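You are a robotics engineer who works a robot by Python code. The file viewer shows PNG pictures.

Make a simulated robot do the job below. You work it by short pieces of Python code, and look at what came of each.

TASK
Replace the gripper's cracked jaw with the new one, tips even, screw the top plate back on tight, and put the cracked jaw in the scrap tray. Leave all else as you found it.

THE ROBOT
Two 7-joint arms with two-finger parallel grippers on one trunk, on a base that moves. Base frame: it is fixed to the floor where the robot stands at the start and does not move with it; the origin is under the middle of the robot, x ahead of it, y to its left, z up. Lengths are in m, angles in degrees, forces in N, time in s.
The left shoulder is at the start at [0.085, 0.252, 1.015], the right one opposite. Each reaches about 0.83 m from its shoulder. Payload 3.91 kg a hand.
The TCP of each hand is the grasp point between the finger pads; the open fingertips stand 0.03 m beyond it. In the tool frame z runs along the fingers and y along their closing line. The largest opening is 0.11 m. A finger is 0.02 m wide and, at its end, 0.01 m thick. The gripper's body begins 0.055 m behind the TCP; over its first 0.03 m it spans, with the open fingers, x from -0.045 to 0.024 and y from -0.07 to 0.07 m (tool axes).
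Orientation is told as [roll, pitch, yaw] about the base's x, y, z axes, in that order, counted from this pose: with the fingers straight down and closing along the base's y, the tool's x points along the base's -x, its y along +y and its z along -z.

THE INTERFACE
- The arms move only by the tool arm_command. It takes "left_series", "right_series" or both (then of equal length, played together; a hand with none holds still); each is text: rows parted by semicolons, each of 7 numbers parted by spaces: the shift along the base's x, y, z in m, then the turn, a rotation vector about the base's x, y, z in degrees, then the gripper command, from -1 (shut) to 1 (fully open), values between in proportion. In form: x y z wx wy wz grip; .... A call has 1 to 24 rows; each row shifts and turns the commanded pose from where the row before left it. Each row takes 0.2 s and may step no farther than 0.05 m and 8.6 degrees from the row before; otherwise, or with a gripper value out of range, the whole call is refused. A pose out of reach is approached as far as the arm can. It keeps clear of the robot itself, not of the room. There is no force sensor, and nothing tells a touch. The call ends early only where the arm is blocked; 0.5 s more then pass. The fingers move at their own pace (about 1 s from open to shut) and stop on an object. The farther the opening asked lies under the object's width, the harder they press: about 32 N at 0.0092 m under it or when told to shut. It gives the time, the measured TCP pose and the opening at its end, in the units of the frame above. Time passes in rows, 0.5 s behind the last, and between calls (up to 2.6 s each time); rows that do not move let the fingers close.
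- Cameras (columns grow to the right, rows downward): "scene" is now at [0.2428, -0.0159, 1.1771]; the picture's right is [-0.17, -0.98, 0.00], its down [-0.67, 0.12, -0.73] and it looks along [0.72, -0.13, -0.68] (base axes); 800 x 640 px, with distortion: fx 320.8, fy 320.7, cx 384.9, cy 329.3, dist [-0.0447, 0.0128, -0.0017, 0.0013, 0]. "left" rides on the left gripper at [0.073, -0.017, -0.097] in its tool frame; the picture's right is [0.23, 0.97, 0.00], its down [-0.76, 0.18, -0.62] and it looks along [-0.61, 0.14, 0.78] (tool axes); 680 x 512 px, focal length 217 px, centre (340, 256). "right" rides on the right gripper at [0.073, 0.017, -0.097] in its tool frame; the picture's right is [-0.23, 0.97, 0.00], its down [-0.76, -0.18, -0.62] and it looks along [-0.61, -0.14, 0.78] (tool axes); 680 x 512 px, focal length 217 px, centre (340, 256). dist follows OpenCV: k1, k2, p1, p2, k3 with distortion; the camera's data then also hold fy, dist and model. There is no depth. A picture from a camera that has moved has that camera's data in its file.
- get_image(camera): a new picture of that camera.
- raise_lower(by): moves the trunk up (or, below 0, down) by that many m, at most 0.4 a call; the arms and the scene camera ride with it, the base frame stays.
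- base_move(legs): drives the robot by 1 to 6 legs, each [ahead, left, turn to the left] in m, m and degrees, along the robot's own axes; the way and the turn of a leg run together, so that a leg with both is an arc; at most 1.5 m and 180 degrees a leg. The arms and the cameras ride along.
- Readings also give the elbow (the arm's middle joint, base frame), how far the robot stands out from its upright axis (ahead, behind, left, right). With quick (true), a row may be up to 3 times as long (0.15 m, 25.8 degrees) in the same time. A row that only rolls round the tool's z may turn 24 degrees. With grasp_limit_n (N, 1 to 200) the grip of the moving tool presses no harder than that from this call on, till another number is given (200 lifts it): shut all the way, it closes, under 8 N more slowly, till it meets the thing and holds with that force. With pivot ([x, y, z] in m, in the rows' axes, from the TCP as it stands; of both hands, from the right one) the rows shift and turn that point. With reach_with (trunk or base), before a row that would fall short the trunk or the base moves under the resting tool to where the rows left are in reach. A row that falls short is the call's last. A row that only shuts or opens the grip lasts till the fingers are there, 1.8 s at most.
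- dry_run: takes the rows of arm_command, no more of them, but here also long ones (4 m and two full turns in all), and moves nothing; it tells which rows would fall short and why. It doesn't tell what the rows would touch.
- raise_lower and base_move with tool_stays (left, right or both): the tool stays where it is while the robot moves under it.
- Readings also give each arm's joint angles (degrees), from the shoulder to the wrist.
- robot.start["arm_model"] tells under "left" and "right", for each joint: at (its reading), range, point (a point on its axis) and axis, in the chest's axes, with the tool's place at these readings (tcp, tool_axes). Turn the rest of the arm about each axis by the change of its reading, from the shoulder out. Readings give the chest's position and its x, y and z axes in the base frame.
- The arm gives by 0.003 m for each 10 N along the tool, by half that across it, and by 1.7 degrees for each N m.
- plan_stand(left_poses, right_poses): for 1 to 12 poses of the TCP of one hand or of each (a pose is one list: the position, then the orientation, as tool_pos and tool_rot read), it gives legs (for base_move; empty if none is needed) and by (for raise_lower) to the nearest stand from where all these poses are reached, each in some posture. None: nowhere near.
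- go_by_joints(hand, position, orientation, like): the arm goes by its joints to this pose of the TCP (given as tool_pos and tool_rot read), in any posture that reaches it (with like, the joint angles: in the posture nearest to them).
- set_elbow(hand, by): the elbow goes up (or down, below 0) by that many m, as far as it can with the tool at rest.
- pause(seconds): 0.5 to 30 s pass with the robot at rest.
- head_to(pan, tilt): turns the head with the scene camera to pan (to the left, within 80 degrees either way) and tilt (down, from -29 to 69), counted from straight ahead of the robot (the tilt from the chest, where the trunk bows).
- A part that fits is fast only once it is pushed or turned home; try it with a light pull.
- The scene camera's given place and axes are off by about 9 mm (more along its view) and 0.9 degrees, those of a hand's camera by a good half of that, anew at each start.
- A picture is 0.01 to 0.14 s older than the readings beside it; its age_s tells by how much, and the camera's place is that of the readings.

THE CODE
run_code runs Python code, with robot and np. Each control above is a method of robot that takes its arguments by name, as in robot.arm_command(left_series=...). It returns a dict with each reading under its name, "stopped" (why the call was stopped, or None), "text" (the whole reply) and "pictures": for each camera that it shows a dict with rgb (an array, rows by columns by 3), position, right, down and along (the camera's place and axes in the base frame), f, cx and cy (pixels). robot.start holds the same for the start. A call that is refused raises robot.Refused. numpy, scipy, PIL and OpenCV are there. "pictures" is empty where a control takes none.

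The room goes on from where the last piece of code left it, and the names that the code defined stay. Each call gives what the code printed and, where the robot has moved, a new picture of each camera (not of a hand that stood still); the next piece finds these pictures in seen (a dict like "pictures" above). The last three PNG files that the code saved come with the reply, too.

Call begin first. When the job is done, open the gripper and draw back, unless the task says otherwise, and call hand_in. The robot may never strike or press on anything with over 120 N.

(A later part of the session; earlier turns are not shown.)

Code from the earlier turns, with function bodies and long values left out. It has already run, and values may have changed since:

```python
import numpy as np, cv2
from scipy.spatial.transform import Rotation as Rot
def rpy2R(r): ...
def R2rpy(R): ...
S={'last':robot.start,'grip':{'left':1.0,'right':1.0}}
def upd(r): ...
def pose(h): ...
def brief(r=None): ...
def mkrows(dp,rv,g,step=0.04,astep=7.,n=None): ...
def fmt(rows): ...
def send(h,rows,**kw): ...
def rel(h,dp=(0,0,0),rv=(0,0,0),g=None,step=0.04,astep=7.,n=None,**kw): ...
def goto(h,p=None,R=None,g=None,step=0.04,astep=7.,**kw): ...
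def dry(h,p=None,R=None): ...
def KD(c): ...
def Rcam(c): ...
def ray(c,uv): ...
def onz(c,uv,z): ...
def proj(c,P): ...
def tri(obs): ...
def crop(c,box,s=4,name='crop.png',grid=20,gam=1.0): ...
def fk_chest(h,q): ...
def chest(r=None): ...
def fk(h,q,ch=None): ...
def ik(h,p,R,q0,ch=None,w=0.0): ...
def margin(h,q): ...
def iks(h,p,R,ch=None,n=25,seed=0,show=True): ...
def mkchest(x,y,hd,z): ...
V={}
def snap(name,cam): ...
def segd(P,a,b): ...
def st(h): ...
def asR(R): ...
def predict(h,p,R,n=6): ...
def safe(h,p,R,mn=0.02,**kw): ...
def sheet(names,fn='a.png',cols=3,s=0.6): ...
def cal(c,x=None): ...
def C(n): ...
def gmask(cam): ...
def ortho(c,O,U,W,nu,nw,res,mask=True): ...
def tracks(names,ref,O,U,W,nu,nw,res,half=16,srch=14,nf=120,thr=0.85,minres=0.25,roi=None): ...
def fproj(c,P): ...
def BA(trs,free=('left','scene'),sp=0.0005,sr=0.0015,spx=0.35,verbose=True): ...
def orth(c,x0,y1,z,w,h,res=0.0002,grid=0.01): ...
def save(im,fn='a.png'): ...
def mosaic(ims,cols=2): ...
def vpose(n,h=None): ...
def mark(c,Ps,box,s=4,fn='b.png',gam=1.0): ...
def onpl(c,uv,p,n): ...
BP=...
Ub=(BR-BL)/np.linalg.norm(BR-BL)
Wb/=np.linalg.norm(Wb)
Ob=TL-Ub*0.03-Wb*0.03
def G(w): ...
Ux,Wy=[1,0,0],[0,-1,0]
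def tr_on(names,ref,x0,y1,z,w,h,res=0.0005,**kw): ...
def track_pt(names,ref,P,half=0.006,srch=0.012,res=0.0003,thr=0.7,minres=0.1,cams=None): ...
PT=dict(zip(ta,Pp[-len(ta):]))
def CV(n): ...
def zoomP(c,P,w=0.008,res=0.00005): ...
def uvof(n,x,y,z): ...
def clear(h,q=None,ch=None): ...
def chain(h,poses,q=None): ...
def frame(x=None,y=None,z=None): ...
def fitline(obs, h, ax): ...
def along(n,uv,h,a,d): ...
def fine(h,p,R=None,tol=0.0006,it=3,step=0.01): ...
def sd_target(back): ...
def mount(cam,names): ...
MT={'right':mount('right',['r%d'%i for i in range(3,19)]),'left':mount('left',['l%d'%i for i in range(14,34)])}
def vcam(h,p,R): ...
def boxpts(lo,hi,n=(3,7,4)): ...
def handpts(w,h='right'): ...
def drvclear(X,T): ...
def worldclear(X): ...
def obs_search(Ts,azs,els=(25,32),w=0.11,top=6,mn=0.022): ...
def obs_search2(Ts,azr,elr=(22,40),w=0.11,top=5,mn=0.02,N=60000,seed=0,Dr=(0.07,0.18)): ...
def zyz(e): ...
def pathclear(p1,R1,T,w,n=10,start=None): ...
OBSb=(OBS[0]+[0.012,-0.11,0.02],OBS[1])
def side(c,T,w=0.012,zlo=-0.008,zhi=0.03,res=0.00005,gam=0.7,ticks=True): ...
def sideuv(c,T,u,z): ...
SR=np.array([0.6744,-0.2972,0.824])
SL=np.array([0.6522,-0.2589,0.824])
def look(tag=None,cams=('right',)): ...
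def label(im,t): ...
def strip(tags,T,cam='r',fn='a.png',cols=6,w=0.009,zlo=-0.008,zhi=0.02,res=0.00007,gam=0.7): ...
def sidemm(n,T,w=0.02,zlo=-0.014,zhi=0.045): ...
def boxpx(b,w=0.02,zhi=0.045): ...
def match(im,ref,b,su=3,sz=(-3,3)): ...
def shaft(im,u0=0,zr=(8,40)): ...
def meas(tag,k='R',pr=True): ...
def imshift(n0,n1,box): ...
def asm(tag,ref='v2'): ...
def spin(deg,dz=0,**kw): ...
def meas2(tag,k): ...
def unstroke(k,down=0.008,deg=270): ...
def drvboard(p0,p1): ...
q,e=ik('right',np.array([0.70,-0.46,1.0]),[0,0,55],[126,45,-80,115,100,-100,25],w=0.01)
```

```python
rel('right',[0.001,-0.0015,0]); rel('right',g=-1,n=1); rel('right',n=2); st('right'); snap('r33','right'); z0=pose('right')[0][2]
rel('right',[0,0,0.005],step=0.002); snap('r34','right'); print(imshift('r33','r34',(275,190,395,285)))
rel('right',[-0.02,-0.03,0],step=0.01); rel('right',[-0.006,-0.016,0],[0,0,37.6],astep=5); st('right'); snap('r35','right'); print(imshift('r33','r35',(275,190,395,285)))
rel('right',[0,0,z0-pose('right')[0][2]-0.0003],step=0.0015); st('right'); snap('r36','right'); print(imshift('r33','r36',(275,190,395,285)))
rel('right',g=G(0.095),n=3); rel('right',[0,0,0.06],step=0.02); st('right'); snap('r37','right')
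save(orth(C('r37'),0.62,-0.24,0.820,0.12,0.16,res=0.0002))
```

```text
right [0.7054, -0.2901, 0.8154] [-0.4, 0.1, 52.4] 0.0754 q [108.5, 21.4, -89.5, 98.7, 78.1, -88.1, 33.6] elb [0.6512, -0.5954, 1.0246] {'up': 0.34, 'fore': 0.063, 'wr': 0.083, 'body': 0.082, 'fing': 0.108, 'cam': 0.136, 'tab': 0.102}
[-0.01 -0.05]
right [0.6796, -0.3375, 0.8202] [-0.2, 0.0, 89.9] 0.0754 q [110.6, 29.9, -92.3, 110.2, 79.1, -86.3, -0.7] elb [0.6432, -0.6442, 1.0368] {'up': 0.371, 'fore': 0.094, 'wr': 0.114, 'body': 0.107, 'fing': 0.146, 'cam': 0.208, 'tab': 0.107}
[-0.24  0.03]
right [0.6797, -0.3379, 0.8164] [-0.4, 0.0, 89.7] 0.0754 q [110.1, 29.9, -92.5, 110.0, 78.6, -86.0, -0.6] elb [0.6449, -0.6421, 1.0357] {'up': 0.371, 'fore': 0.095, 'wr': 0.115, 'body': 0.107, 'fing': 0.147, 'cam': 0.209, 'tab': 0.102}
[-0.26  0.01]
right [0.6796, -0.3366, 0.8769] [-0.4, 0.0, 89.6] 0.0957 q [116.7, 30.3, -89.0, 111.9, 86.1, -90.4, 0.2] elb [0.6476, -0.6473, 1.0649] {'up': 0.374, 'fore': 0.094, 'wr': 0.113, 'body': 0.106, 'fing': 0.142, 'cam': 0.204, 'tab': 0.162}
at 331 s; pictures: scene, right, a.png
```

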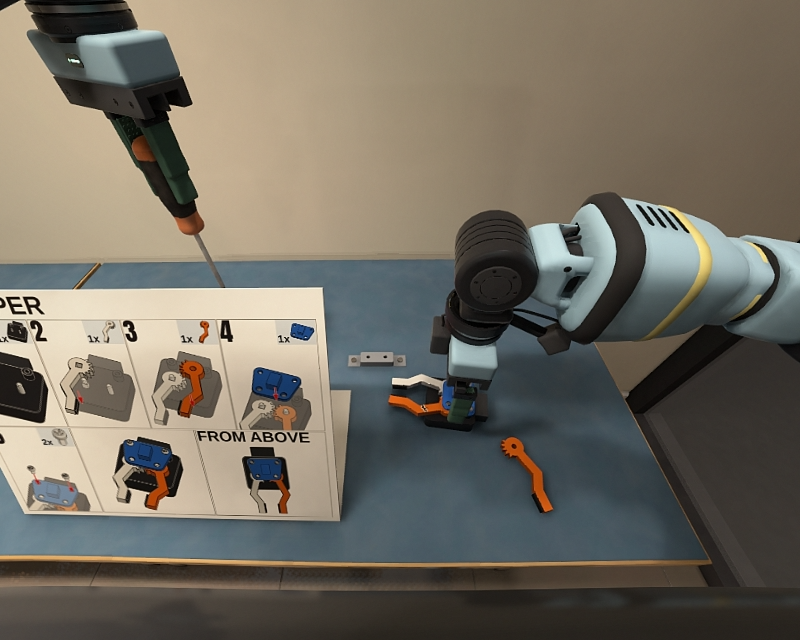

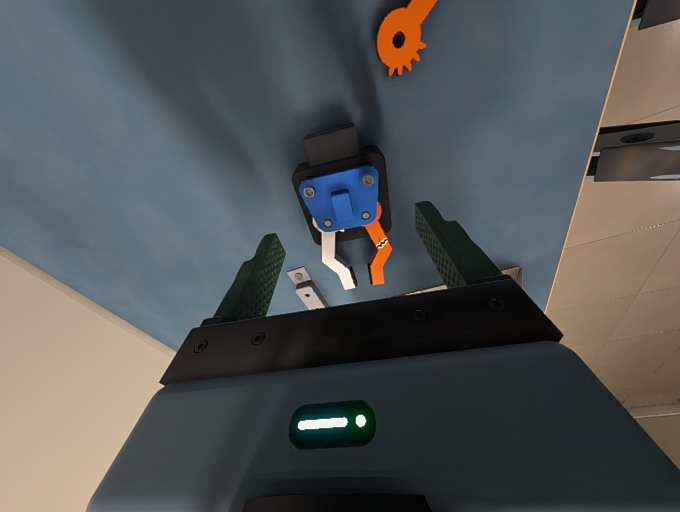

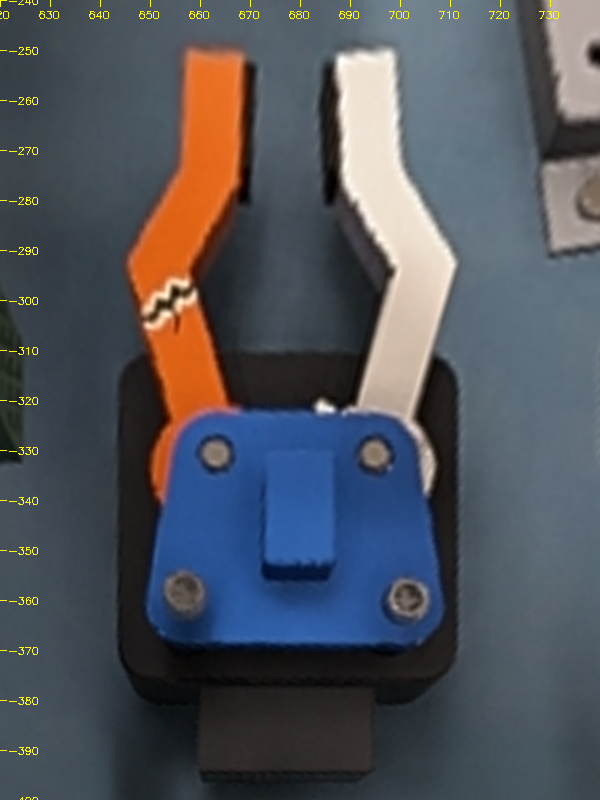

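```python
def CT(n):
    # camera expressed in the tool frame (noise-free)
    h=V[n]['cam']; c=vcam(h,np.zeros(3),np.eye(3)); c['rgb']=V[n]['rgb']; return c
def best_pose(n):
    h=V[n]['cam']; p,R=vpose(n); c=C(n); t,M=MT[h]; R2=Rcam(c)@M.T
    Rm=Rot.from_matrix([R,R2]).mean().as_matrix(); return (p+c['position']-Rm@t)/2,Rm
def CB(n):
    c=vcam(V[n]['cam'],*best_pose(n)); c['rgb']=V[n]['rgb']; return c
def top(n,P,w=0.015,res=0.0001,gam=0.8,marks=()):
    c=CB(n); P=np.array(P,float); N=int(round(2*w/res))+1
    im=(255*(ortho(c,P+[-w,w,0],Ux,Wy,N,N,res,mask=False)[0]/255.)**gam).astype(np.uint8)
    for k in range(-int(w*1000),int(w*1000)+1):
        X=int(round((k/1000+w)/res)); L=10 if k%5==0 else 4
        cv2.line(im,(X,N-1),(X,N-L),(255,255,0),1); cv2.line(im,(0,N-1-X),(L,N-1-X),(255,255,0),1)
        if k%10==0 or (k%5==0 and res<0.00015): cv2.putText(im,str(k),(X-6,N-13),0,0.35,(255,255,0),1); cv2.putText(im,str(k),(12,N-X+3),0,0.35,(255,255,0),1)
    cv2.drawMarker(im,(N//2,N//2),(255,0,255),cv2.MARKER_CROSS,9,1)
    for Q in marks: cv2.drawMarker(im,(int(round((Q[0]-P[0]+w)/res)),int(round((P[1]+w-Q[1])/res))),(0,255,0),cv2.MARKER_TILTED_CROSS,9,1)
    return label(im,n)
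safe('right',[0.657,-0.3595,0.88],[0,0,0],g=G(0.022)); st('right'); snap('r38','right')
print(best_pose('r38')[0])
save(mosaic([top(n,[0.657,-0.3595,0.828],w=0.02,marks=[best_pose('r38')[0]]) for n in ['r37','r38']]))
```

```text
right [0.6557, -0.3603, 0.8793] [0.0, 0.1, 0.1] 0.0225 q [113.4, 34.7, -86.1, 118.8, 84.9, -92.7, 92.1] elb [0.6413, -0.668, 1.0574] {'up': 0.386, 'fore': 0.116, 'wr': 0.133, 'body': 0.107, 'fing': 0.12, 'cam': 0.131, 'tab': 0.165}
[ 0.65587086 -0.35992317  0.87899398]
at 334 s; pictures: scene, right, a.png
```

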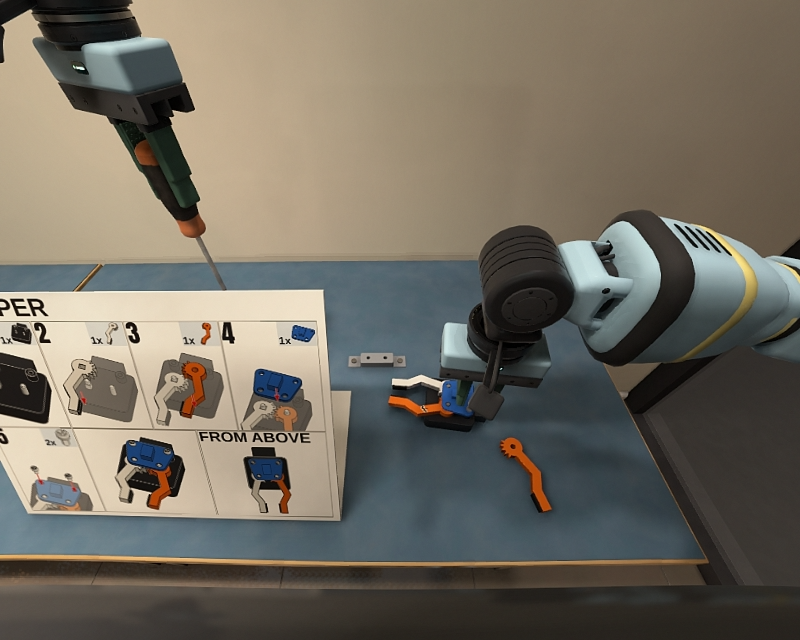

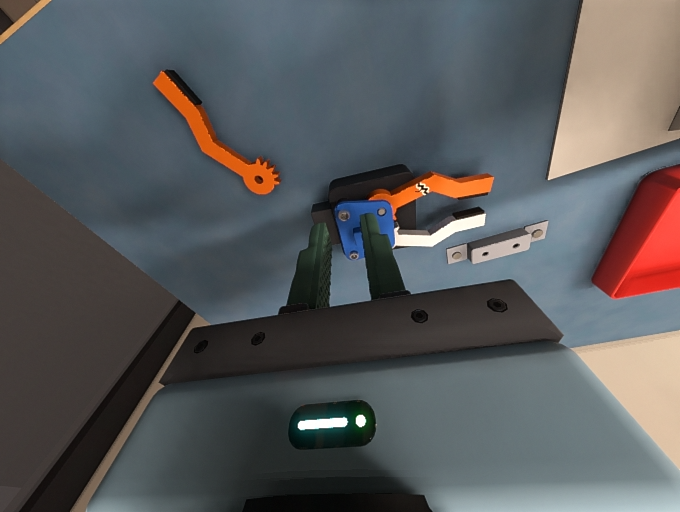

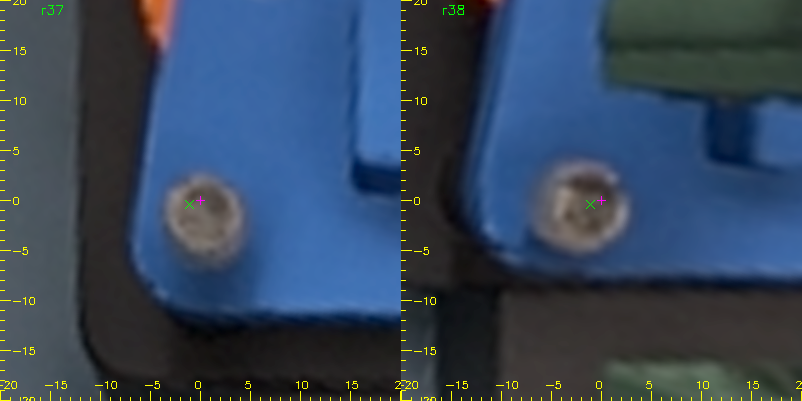

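```python
rel('right',[0.0006,0,-0.02],step=0.007); snap('r39','right'); print(best_pose('r39')[0])
rel('right',[0,0,0.8528-best_pose('r39')[0][2]],step=0.003); snap('r40','right'); print(best_pose('r40')[0])
rel('right',g=-1,n=1,grasp_limit_n=10); rel('right',n=3); st('right'); snap('r41','right')
rel('right',[0,0,0.004],step=0.001); st('right'); snap('r42','right')
save(mosaic([label(crop(V[n],(305,190,405,290),5,'t.png',gam=0.7),n) for n in ['r40','r41','r42']],3))
```

```text
[ 0.65693233 -0.36090626  0.85904715]
[ 0.65770709 -0.36044499  0.85282673]
right [0.6576, -0.3612, 0.8533] [0.0, 0.0, 0.3] 0.008 q [110.7, 34.7, -87.7, 118.1, 81.5, -90.9, 91.2] elb [0.6371, -0.6684, 1.041] {'up': 0.385, 'fore': 0.114, 'wr': 0.134, 'body': 0.108, 'fing': 0.125, 'cam': 0.128, 'tab': 0.139}
right [0.6583, -0.3609, 0.8557] [0.0, 0.0, 0.3] 0.008 q [110.9, 34.7, -87.5, 118.1, 81.8, -91.1, 91.2] elb [0.637, -0.6707, 1.0438] {'up': 0.385, 'fore': 0.114, 'wr': 0.134, 'body': 0.108, 'fing': 0.125, 'cam': 0.129, 'tab': 0.141}
at 340 s; pictures: scene, right, t.png, a.png
```

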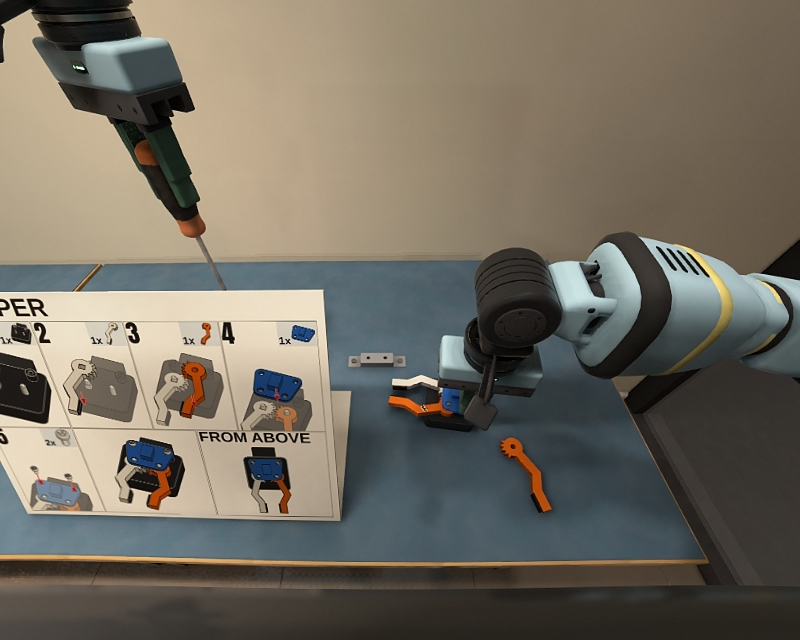

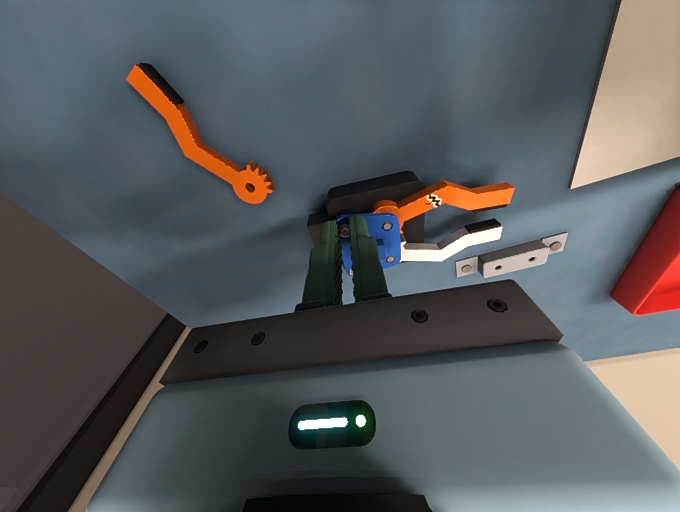

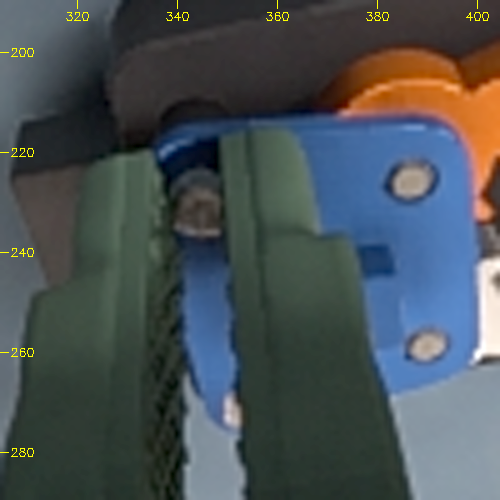

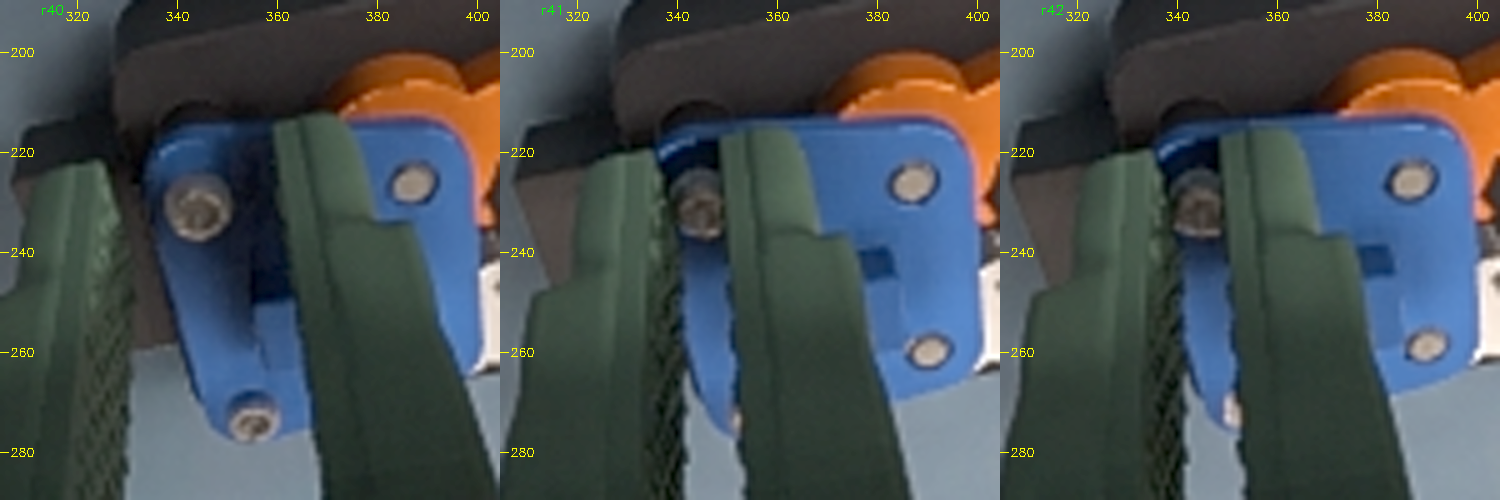

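```python
def rep(a,b):
    print(b,'pinO',imshift(a,b,(378,218,398,235)),'crack',imshift(a,b,(420,185,450,212)),'tab',imshift(a,b,(302,205,322,235)),'holder',imshift(a,b,(470,235,560,285)),'newjaw',imshift(a,b,(225,160,280,210)))
rep('r41','r42')
rel('right',[0,0,0.003],step=0.001); st('right'); snap('r43','right'); rep('r41','r43')
save(mosaic([label(crop(V[n],(290,160,440,290),4,'t.png',gam=0.6),n) for n in ['r41','r43']],2))
```

```text
r42 pinO [-0.38 -0.4 ] crack [-0.68 -0.63] tab [-0.92 -0.66] holder [-1.49 -1.42] newjaw [ 0.9  -1.24]
right [0.6582, -0.3605, 0.8589] [0.0, 0.0, 0.3] 0.008 q [111.2, 34.5, -87.2, 118.1, 82.2, -91.5, 91.3] elb [0.6364, -0.67, 1.0447] {'up': 0.385, 'fore': 0.113, 'wr': 0.132, 'body': 0.107, 'fing': 0.123, 'cam': 0.128, 'tab': 0.145}
r43 pinO [-0.84 -1.22] crack [-2.2  -2.18] tab [-2.41 -1.06] holder [-4.49 -4.25] newjaw [ 1.18 -3.  ]
at 341 s; pictures: scene, right, t.png, a.png
```

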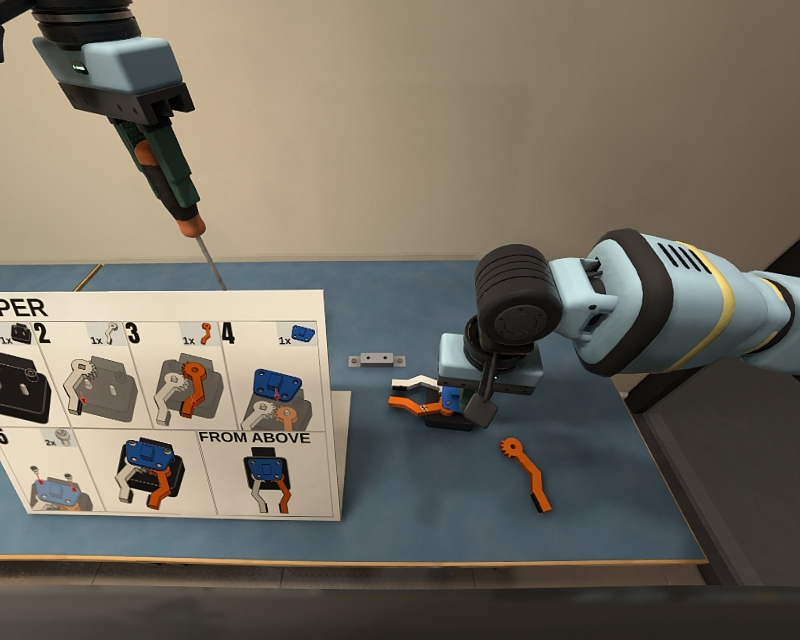

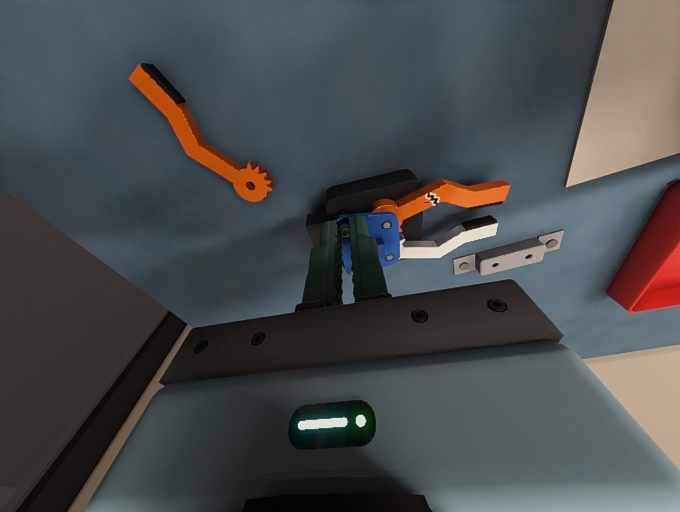

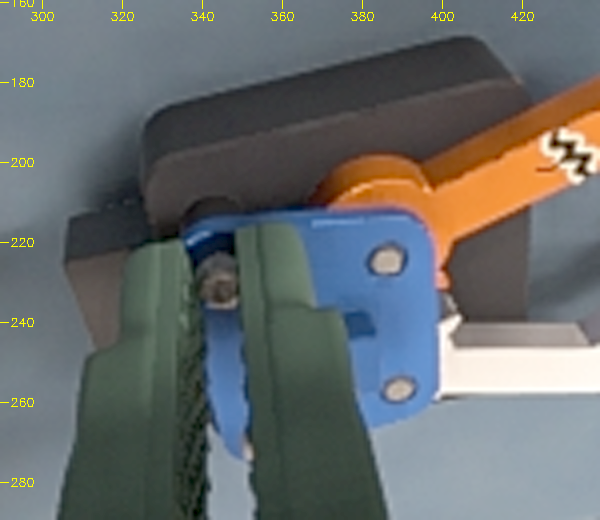

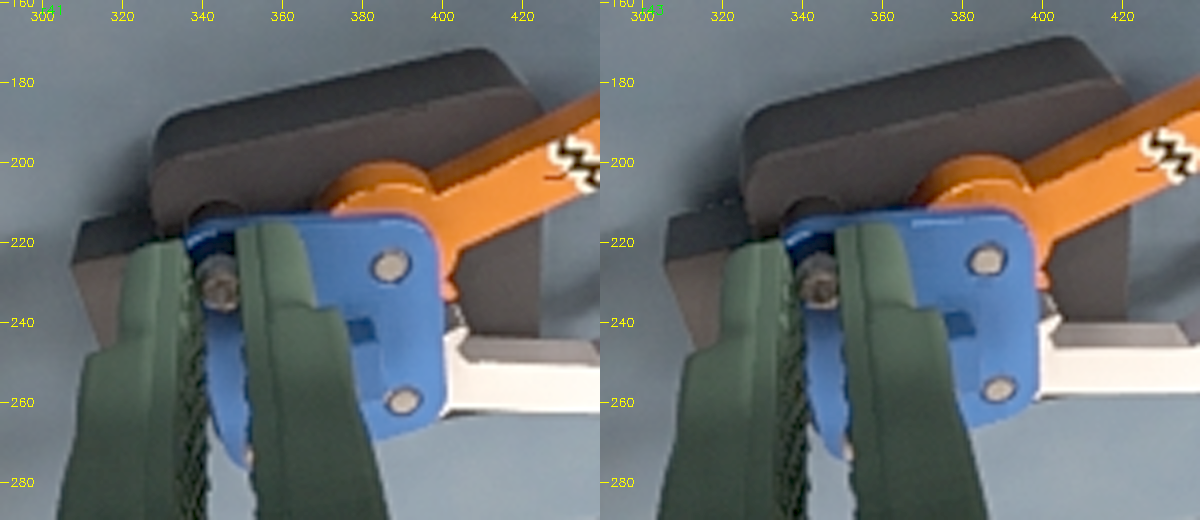

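```python
rel('right',[0,0,-0.0065],step=0.001); st('right'); snap('r44','right'); rep('r41','r44')
rel('right',rv=[0,0,20],astep=4); st('right'); snap('r45','right'); snap('s14','scene')
rel('right',rv=[0,0,-35],astep=4); st('right'); snap('r46','right'); snap('s15','scene')
rel('right',rv=[0,0,15],astep=4); st('right'); snap('r47','right')
save(mosaic([top(n,[0.675,-0.33,0.82],w=0.06,res=0.0003) for n in ['r44','r45','r46','r47']],4))
```

```text
right [0.6567, -0.3609, 0.8531] [0.0, 0.0, 0.3] 0.0079 q [110.6, 34.6, -87.5, 118.1, 81.4, -91.1, 91.3] elb [0.637, -0.6725, 1.0436] {'up': 0.385, 'fore': 0.114, 'wr': 0.133, 'body': 0.107, 'fing': 0.125, 'cam': 0.128, 'tab': 0.139}
r44 pinO [-0.16 -0.42] crack [-0.28 -0.45] tab [ 0.05 -0.22] holder [-0.96 -0.17] newjaw [-0.5   0.11]
right [0.657, -0.3602, 0.8532] [0.0, 0.0, 20.3] 0.0083 q [112.0, 34.8, -88.8, 118.2, 82.1, -90.0, 71.4] elb [0.6365, -0.6686, 1.0462] {'up': 0.384, 'fore': 0.113, 'wr': 0.133, 'body': 0.112, 'fing': 0.121, 'cam': 0.154, 'tab': 0.139}
right [0.6565, -0.3598, 0.8537] [0.3, 0.1, -14.7] 0.0082 q [110.5, 34.8, -87.1, 118.3, 81.3, -91.1, 106.3] elb [0.6362, -0.6698, 1.0388] {'up': 0.384, 'fore': 0.113, 'wr': 0.133, 'body': 0.107, 'fing': 0.134, 'cam': 0.108, 'tab': 0.139}
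right [0.6567, -0.3601, 0.8537] [0.0, -0.1, -0.1] 0.0083 q [112.3, 34.7, -88.6, 118.3, 82.3, -90.3, 91.9] elb [0.6379, -0.6715, 1.0478] {'up': 0.384, 'fore': 0.113, 'wr': 0.133, 'body': 0.107, 'fing': 0.124, 'cam': 0.127, 'tab': 0.139}
at 347 s; pictures: scene, right, a.png
```

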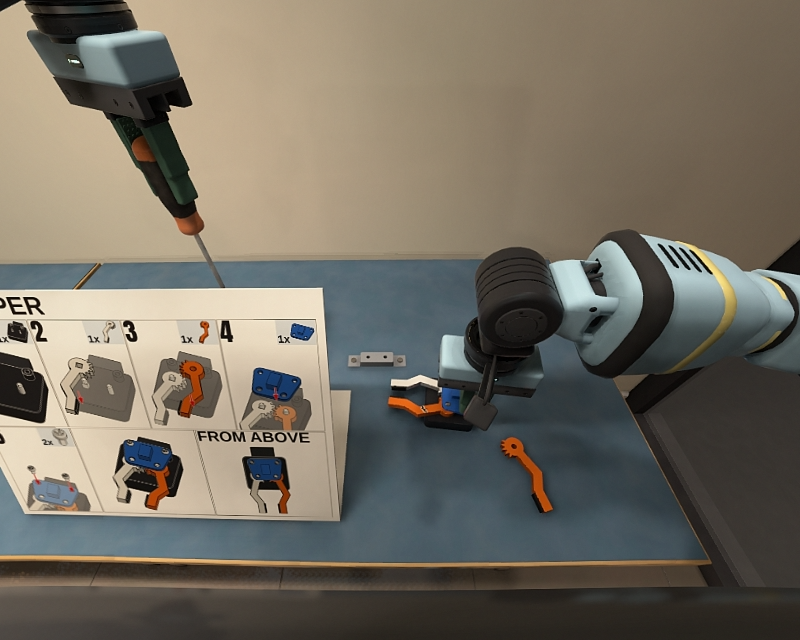

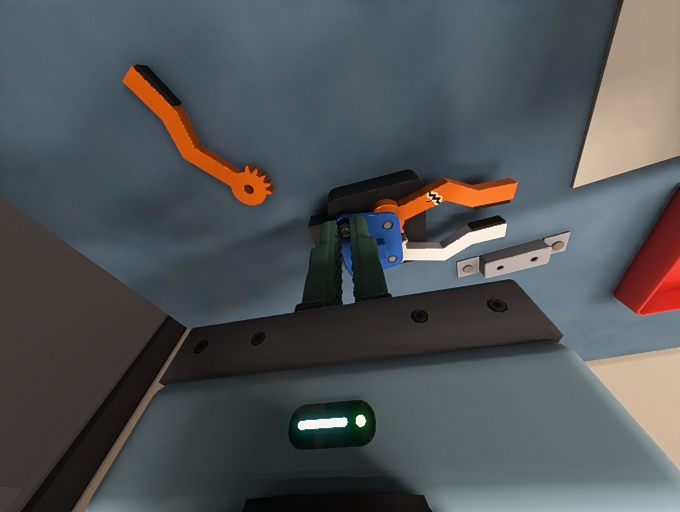

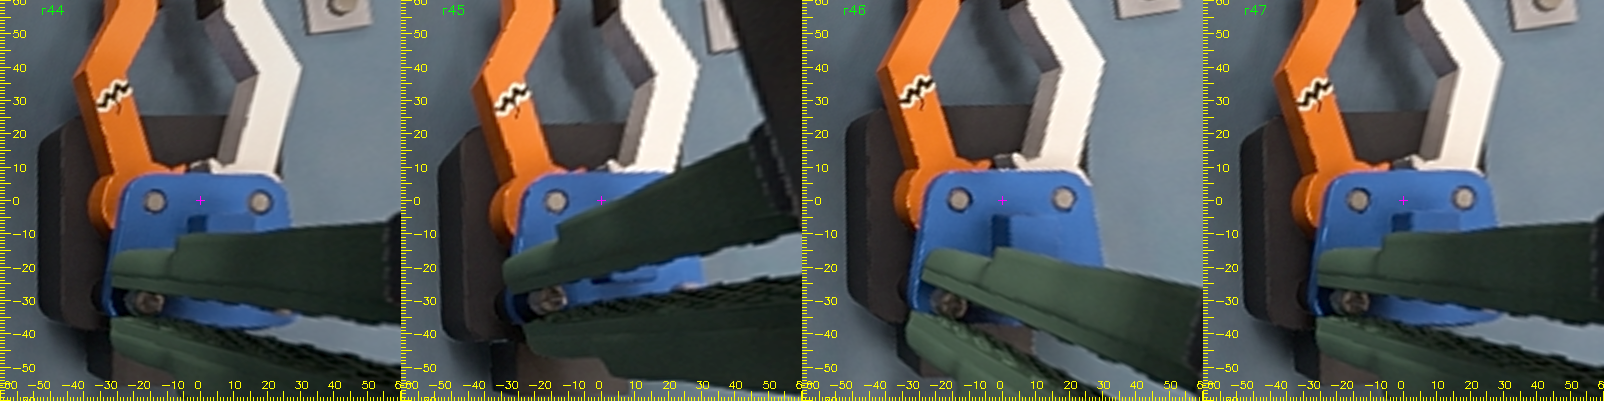

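```python
save(mosaic([label(crop(V[n],(332,220,356,244),16,'t.png',gam=0.5,grid=0),n) for n in ['r41','r44','r45','r46','r47']],5),'b.png')
rel('right',g=G(0.022),n=3); rel('right',[0,0,0.03],step=0.01); snap('r48','right')
O5=Ob+Ub*0.03+Wb*0.18
ims=[label(ortho(CV(n),O5,Ub,Wb,480,600,0.00025)[0],n) for n in ['l2','l6','l13']]
save(mosaic(ims,3))
crop(V['l14'],(0,0,150,125),7,'c.png');
```

```text
at 349 s; pictures: scene, right, b.png, a.png, c.png
```

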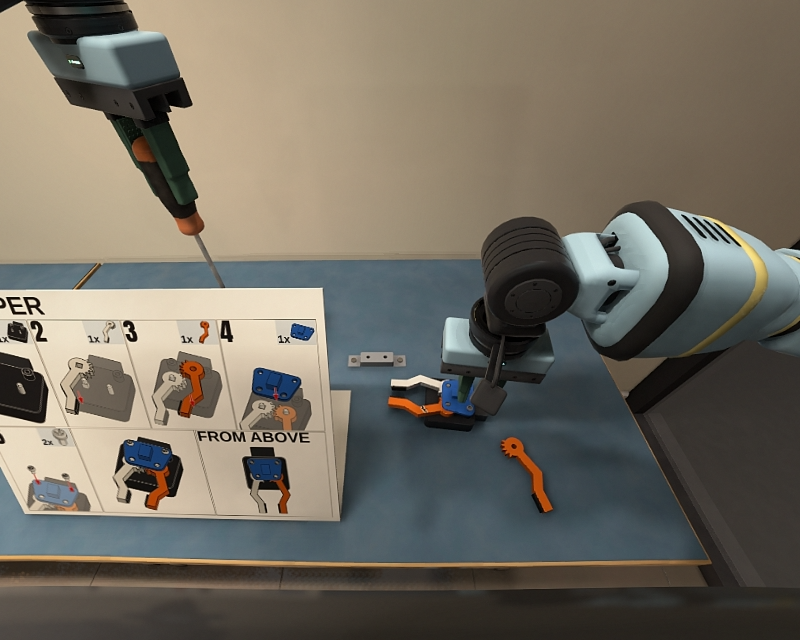

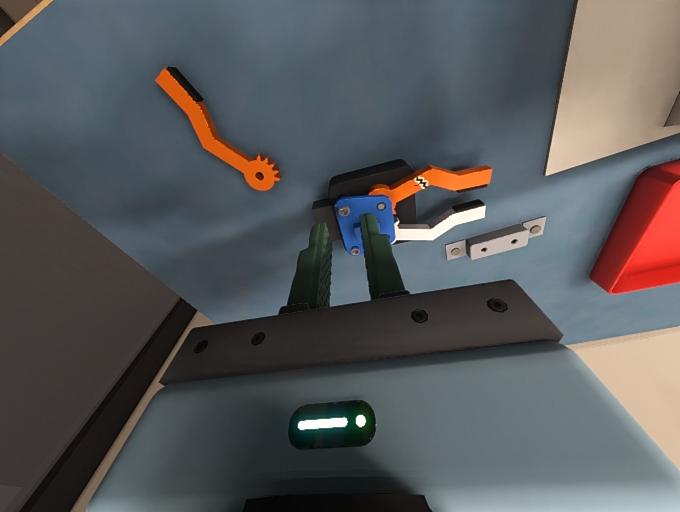

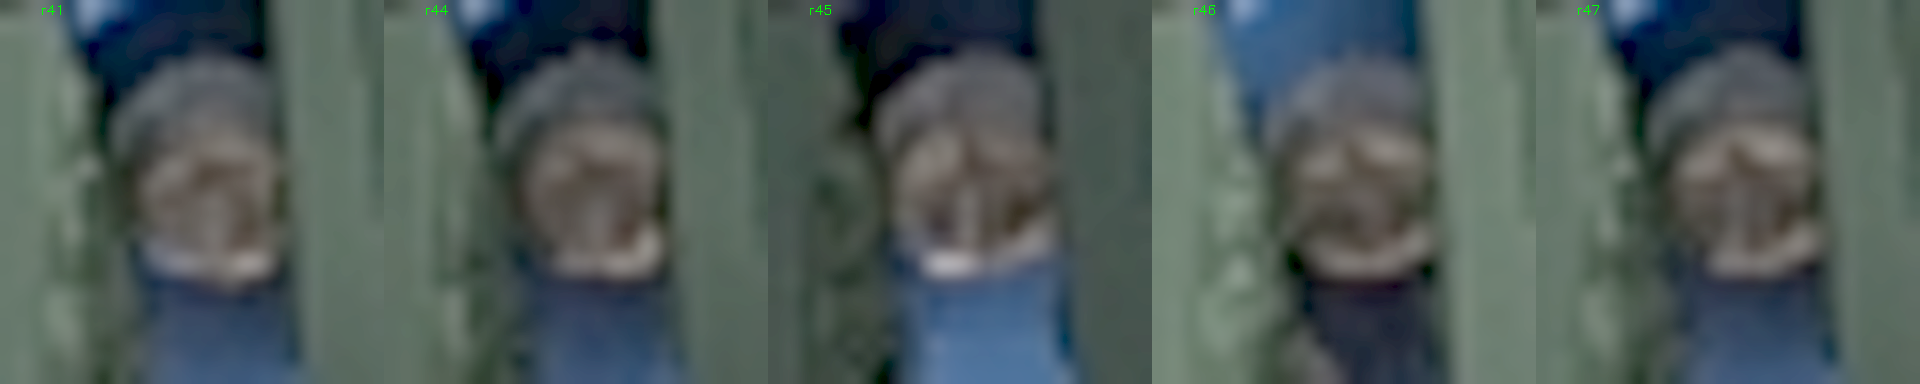

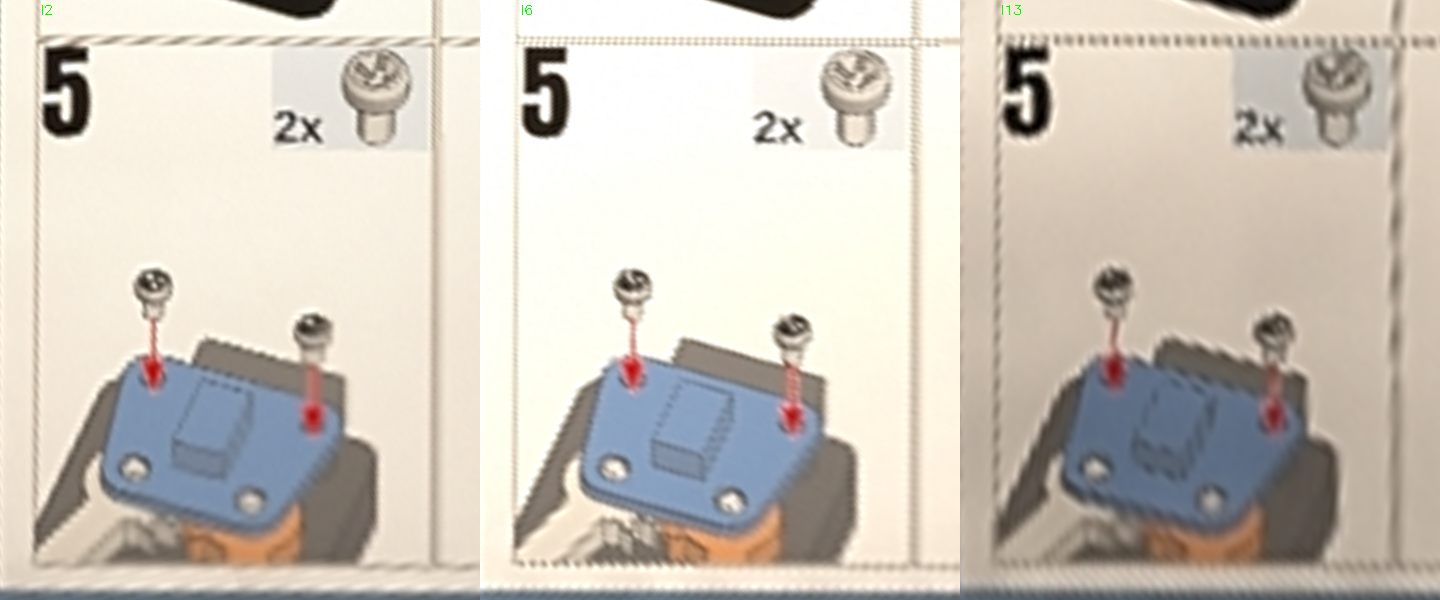

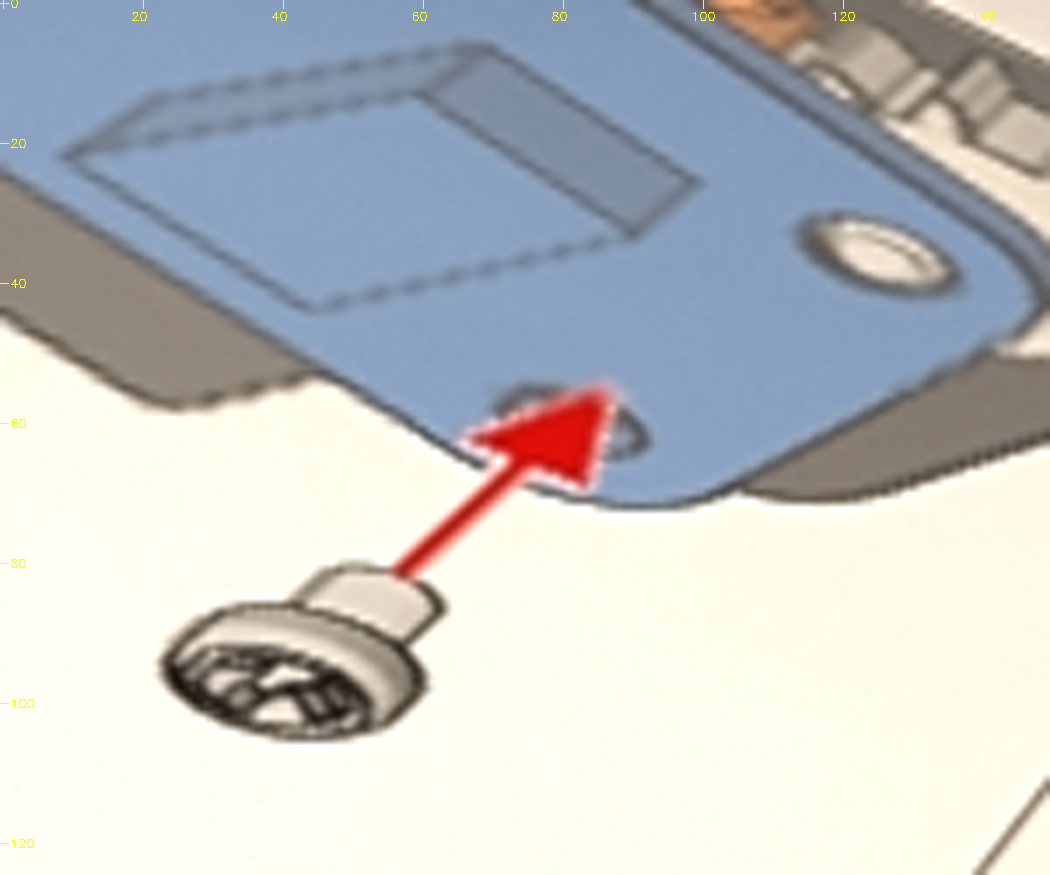

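```python
def trackw(n,ref,P,half=0.006,srch=0.004):
    cams={n:CB(n),ref:CB(ref)}; res=0.0002; hh=int(half/res); ss=int(srch/res); N=2*(hh+ss)+1; O=np.array(P)+[-(hh+ss)*res,(hh+ss)*res,0]
    T=ortho(cams[ref],O,Ux,Wy,N,N,res)[0].astype(np.float32)[ss:-ss,ss:-ss]; im=ortho(cams[n],O,Ux,Wy,N,N,res)[0].astype(np.float32)
    r=cv2.matchTemplate(im,T,cv2.TM_CCOEFF_NORMED); j,i=np.unravel_index(r.argmax(),r.shape); return np.array([(i-ss)*res,-(j-ss)*res,0]),round(float(r.max()),2)
d,s=trackw('r48','r38',[0.6558,-0.3596,0.8275]); print(d,s); A=np.array([0.6564,-0.3598,0])+d
goto('right',[A[0],A[1],0.862],[0,0,-8],g=G(0.015),step=0.008); snap('r49','right'); bp=best_pose('r49')[0]; print(bp,A)
rel('right',[A[0]-bp[0],A[1]-bp[1],0.8535-bp[2]],step=0.003); snap('r50','right'); print(best_pose('r50')[0])
rel('right',g=-1,n=1); rel('right',n=2); st('right')
rel('right',[0,0,0.0004],[0,0,63],astep=5); st('right'); snap('r51','right')
rel('right',[0,0,0.004],step=0.001); snap('r52','right')
save(mosaic([top(n,[0.675,-0.33,0.82],w=0.06,res=0.0003) for n in ['r50','r51','r52']],3))
save(mosaic([label(crop(V[n],(290,160,440,290),4,'t.png',gam=0.6),n) for n in ['r51','r52']],2),'b.png')
```

```text
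[0.     0.0004 0.    ] 0.83
[ 0.65603706 -0.36062267  0.86198884] [ 0.6564 -0.3594  0.    ]
[ 0.65701533 -0.35793451  0.85317495]
right [0.6562, -0.3578, 0.8531] [-0.2, 0.0, -7.9] 0.008 q [111.4, 34.3, -87.6, 118.2, 82.0, -91.1, 99.9] elb [0.639, -0.6666, 1.0407] {'up': 0.383, 'fore': 0.111, 'wr': 0.13, 'body': 0.104, 'fing': 0.127, 'cam': 0.115, 'tab': 0.14}
right [0.6563, -0.3577, 0.8531] [0.2, 0.4, 55.1] 0.008 q [113.6, 34.2, -90.1, 117.9, 83.3, -89.3, 37.0] elb [0.6413, -0.6673, 1.0532] {'up': 0.384, 'fore': 0.111, 'wr': 0.13, 'body': 0.098, 'fing': 0.125, 'cam': 0.194, 'tab': 0.14}
at 357 s; pictures: scene, right, a.png, t.png, b.png
```

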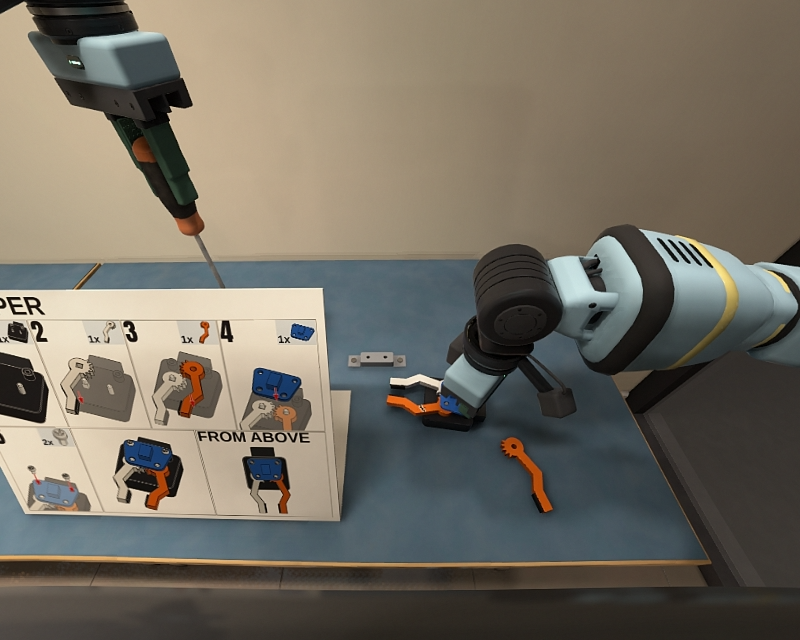

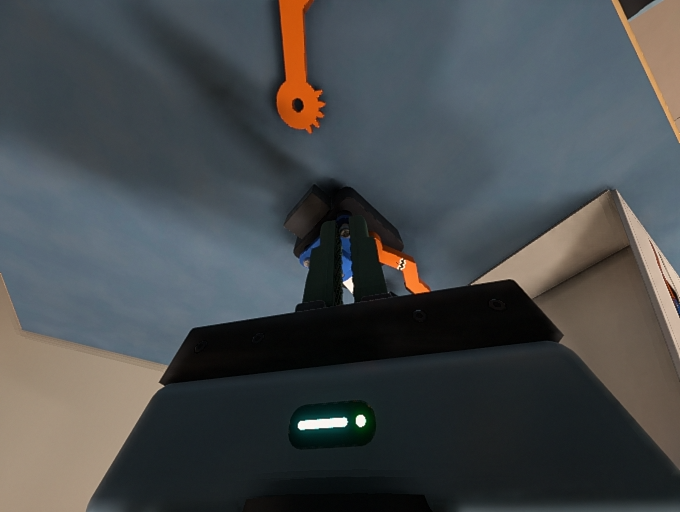

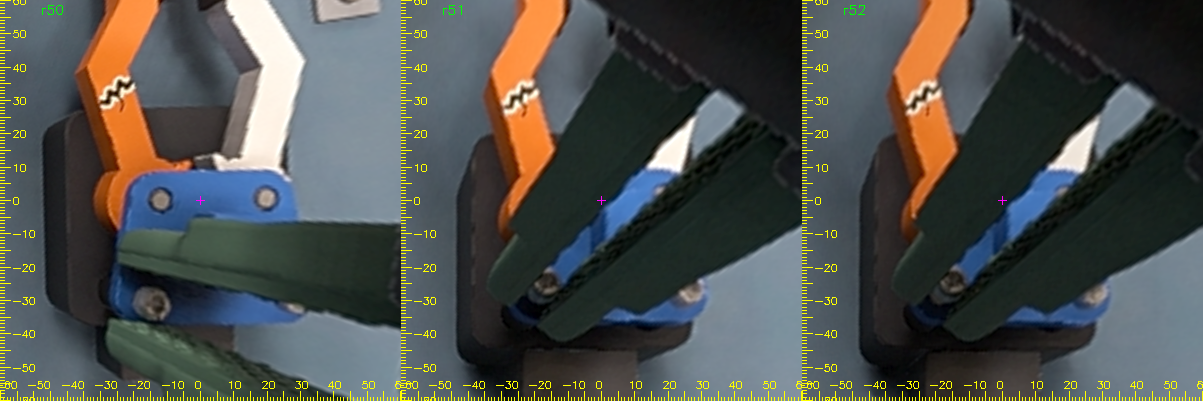

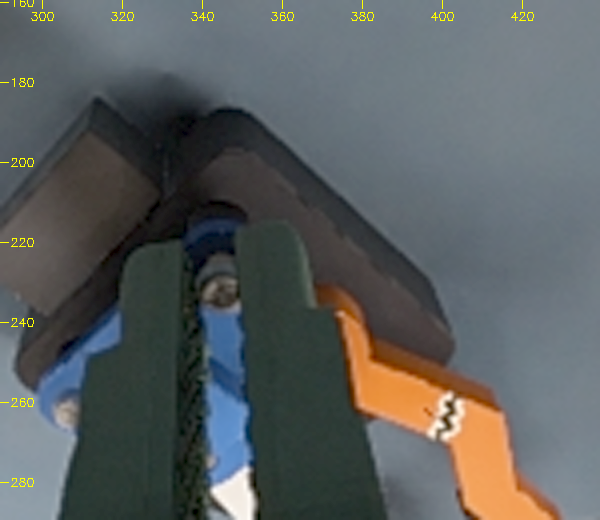

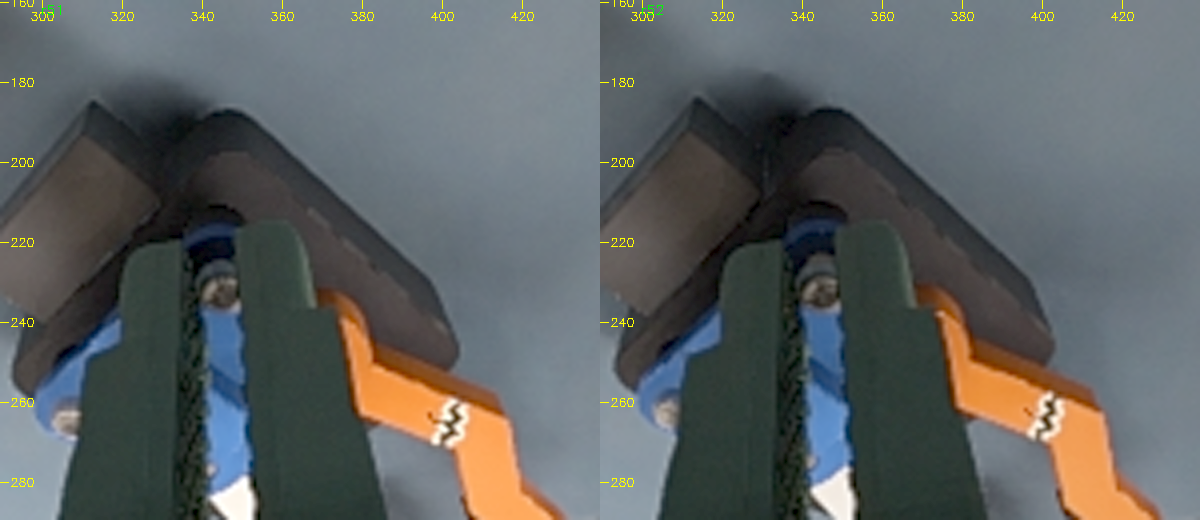

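```python
rel('right',[0,0,-0.004],step=0.001); snap('sA','scene')
def twist(ang=63,w=0.015):
    rel('right',g=G(w),n=3); rel('right',rv=[0,0,-ang],astep=7); rel('right',g=-1,n=1); rel('right',n=2)
    rel('right',[0,0,0.00015],[0,0,ang],astep=5); snap('sB','scene')
    d=imshift('sA','sB',(385,375,425,415)); print('jaw shift',d,S['last']['right_opening'],S['last']['right_tool_pos']); return d is not None and np.abs(d).max()<3
def pulltest(dz=0.004):
    a=snap('pa','right'); rel('right',[0,0,dz],step=0.001); b=snap('pb','right')
    print('corner shift',imshift('pa','pb',(305,178,360,212)))
    save(mosaic([label(crop(V[n],(290,160,440,290),4,'t.png',gam=0.6),n) for n in ['pa','pb']],2),'b.png')
for i in range(3):
    if not twist(): break
pulltest()
```

```text
jaw shift [-0.02  0.58] 0.0079 [0.656, -0.36, 0.8534]
jaw shift [0.17 0.23] 0.0074 [0.6555, -0.3598, 0.8536]
jaw shift [0.29 0.63] 0.0075 [0.6562, -0.3588, 0.8532]
corner shift [-0.07 -1.57]
at 382 s; pictures: scene, t.png, b.png
```

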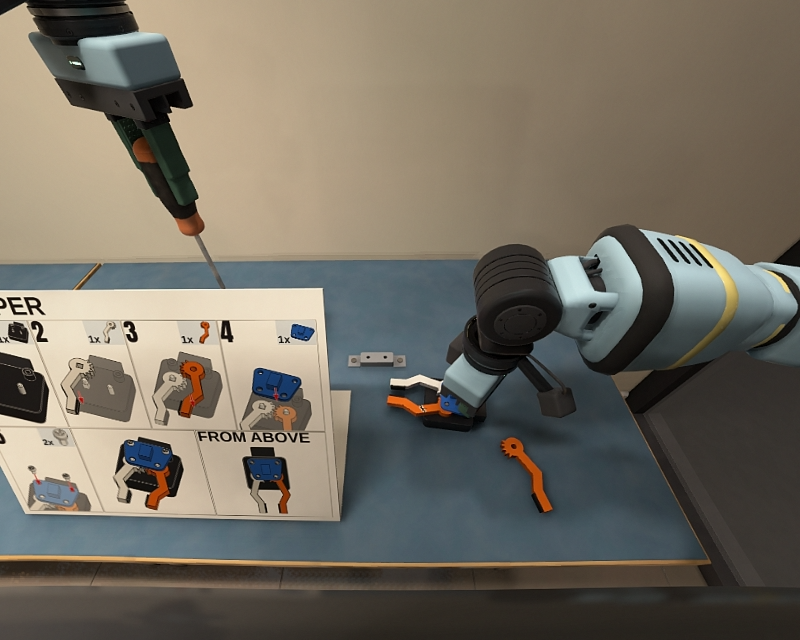

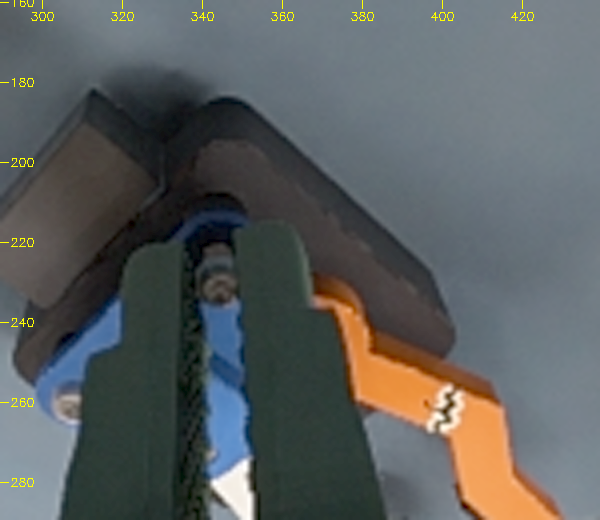

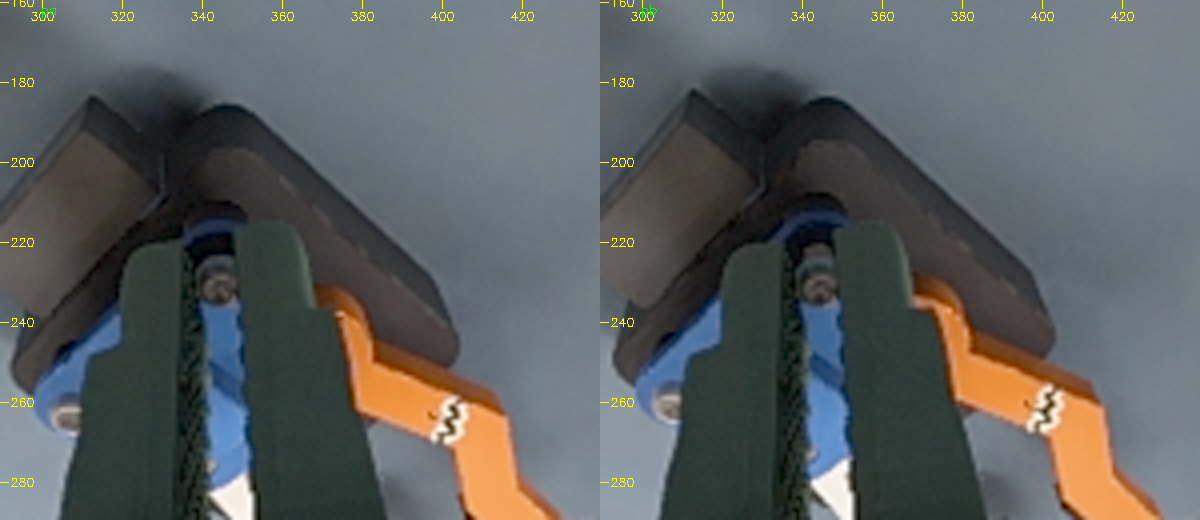

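```python
rel('right',[0,0,0.008],step=0.002); snap('r53','right'); rel('right',[0,0,0.02],step=0.007); st('right'); snap('r54','right')
safe('right',[0.7535,-0.2227,0.875],[0,0,99],step=0.03); st('right'); snap('r55','right'); snap('l40','left'); snap('s16','scene')
save(mosaic([label(crop(V[n],(328,205,362,245),14,'t.png',gam=0.6,grid=5),n) for n in ['r53','r54','r55']],3),'b.png')
```

```text
right [0.6566, -0.3587, 0.8856] [0.1, 0.0, 55.5] 0.0075 q [117.5, 34.5, -88.4, 118.8, 87.7, -91.0, 37.1] elb [0.6399, -0.6654, 1.0738] {'up': 0.385, 'fore': 0.115, 'wr': 0.131, 'body': 0.099, 'fing': 0.126, 'cam': 0.197, 'tab': 0.171}
right [0.7516, -0.2217, 0.8736] [0.2, 0.0, 98.9] 0.0075 q [117.6, 8.3, -89.3, 78.5, 86.9, -89.7, -20.5] elb [0.6605, -0.5157, 1.069] {'up': 0.276, 'fore': 0.05, 'wr': 0.068, 'body': 0.052, 'fing': 0.098, 'cam': 0.143, 'tab': 0.161}
at 385 s; pictures: scene, right, t.png, b.png
```

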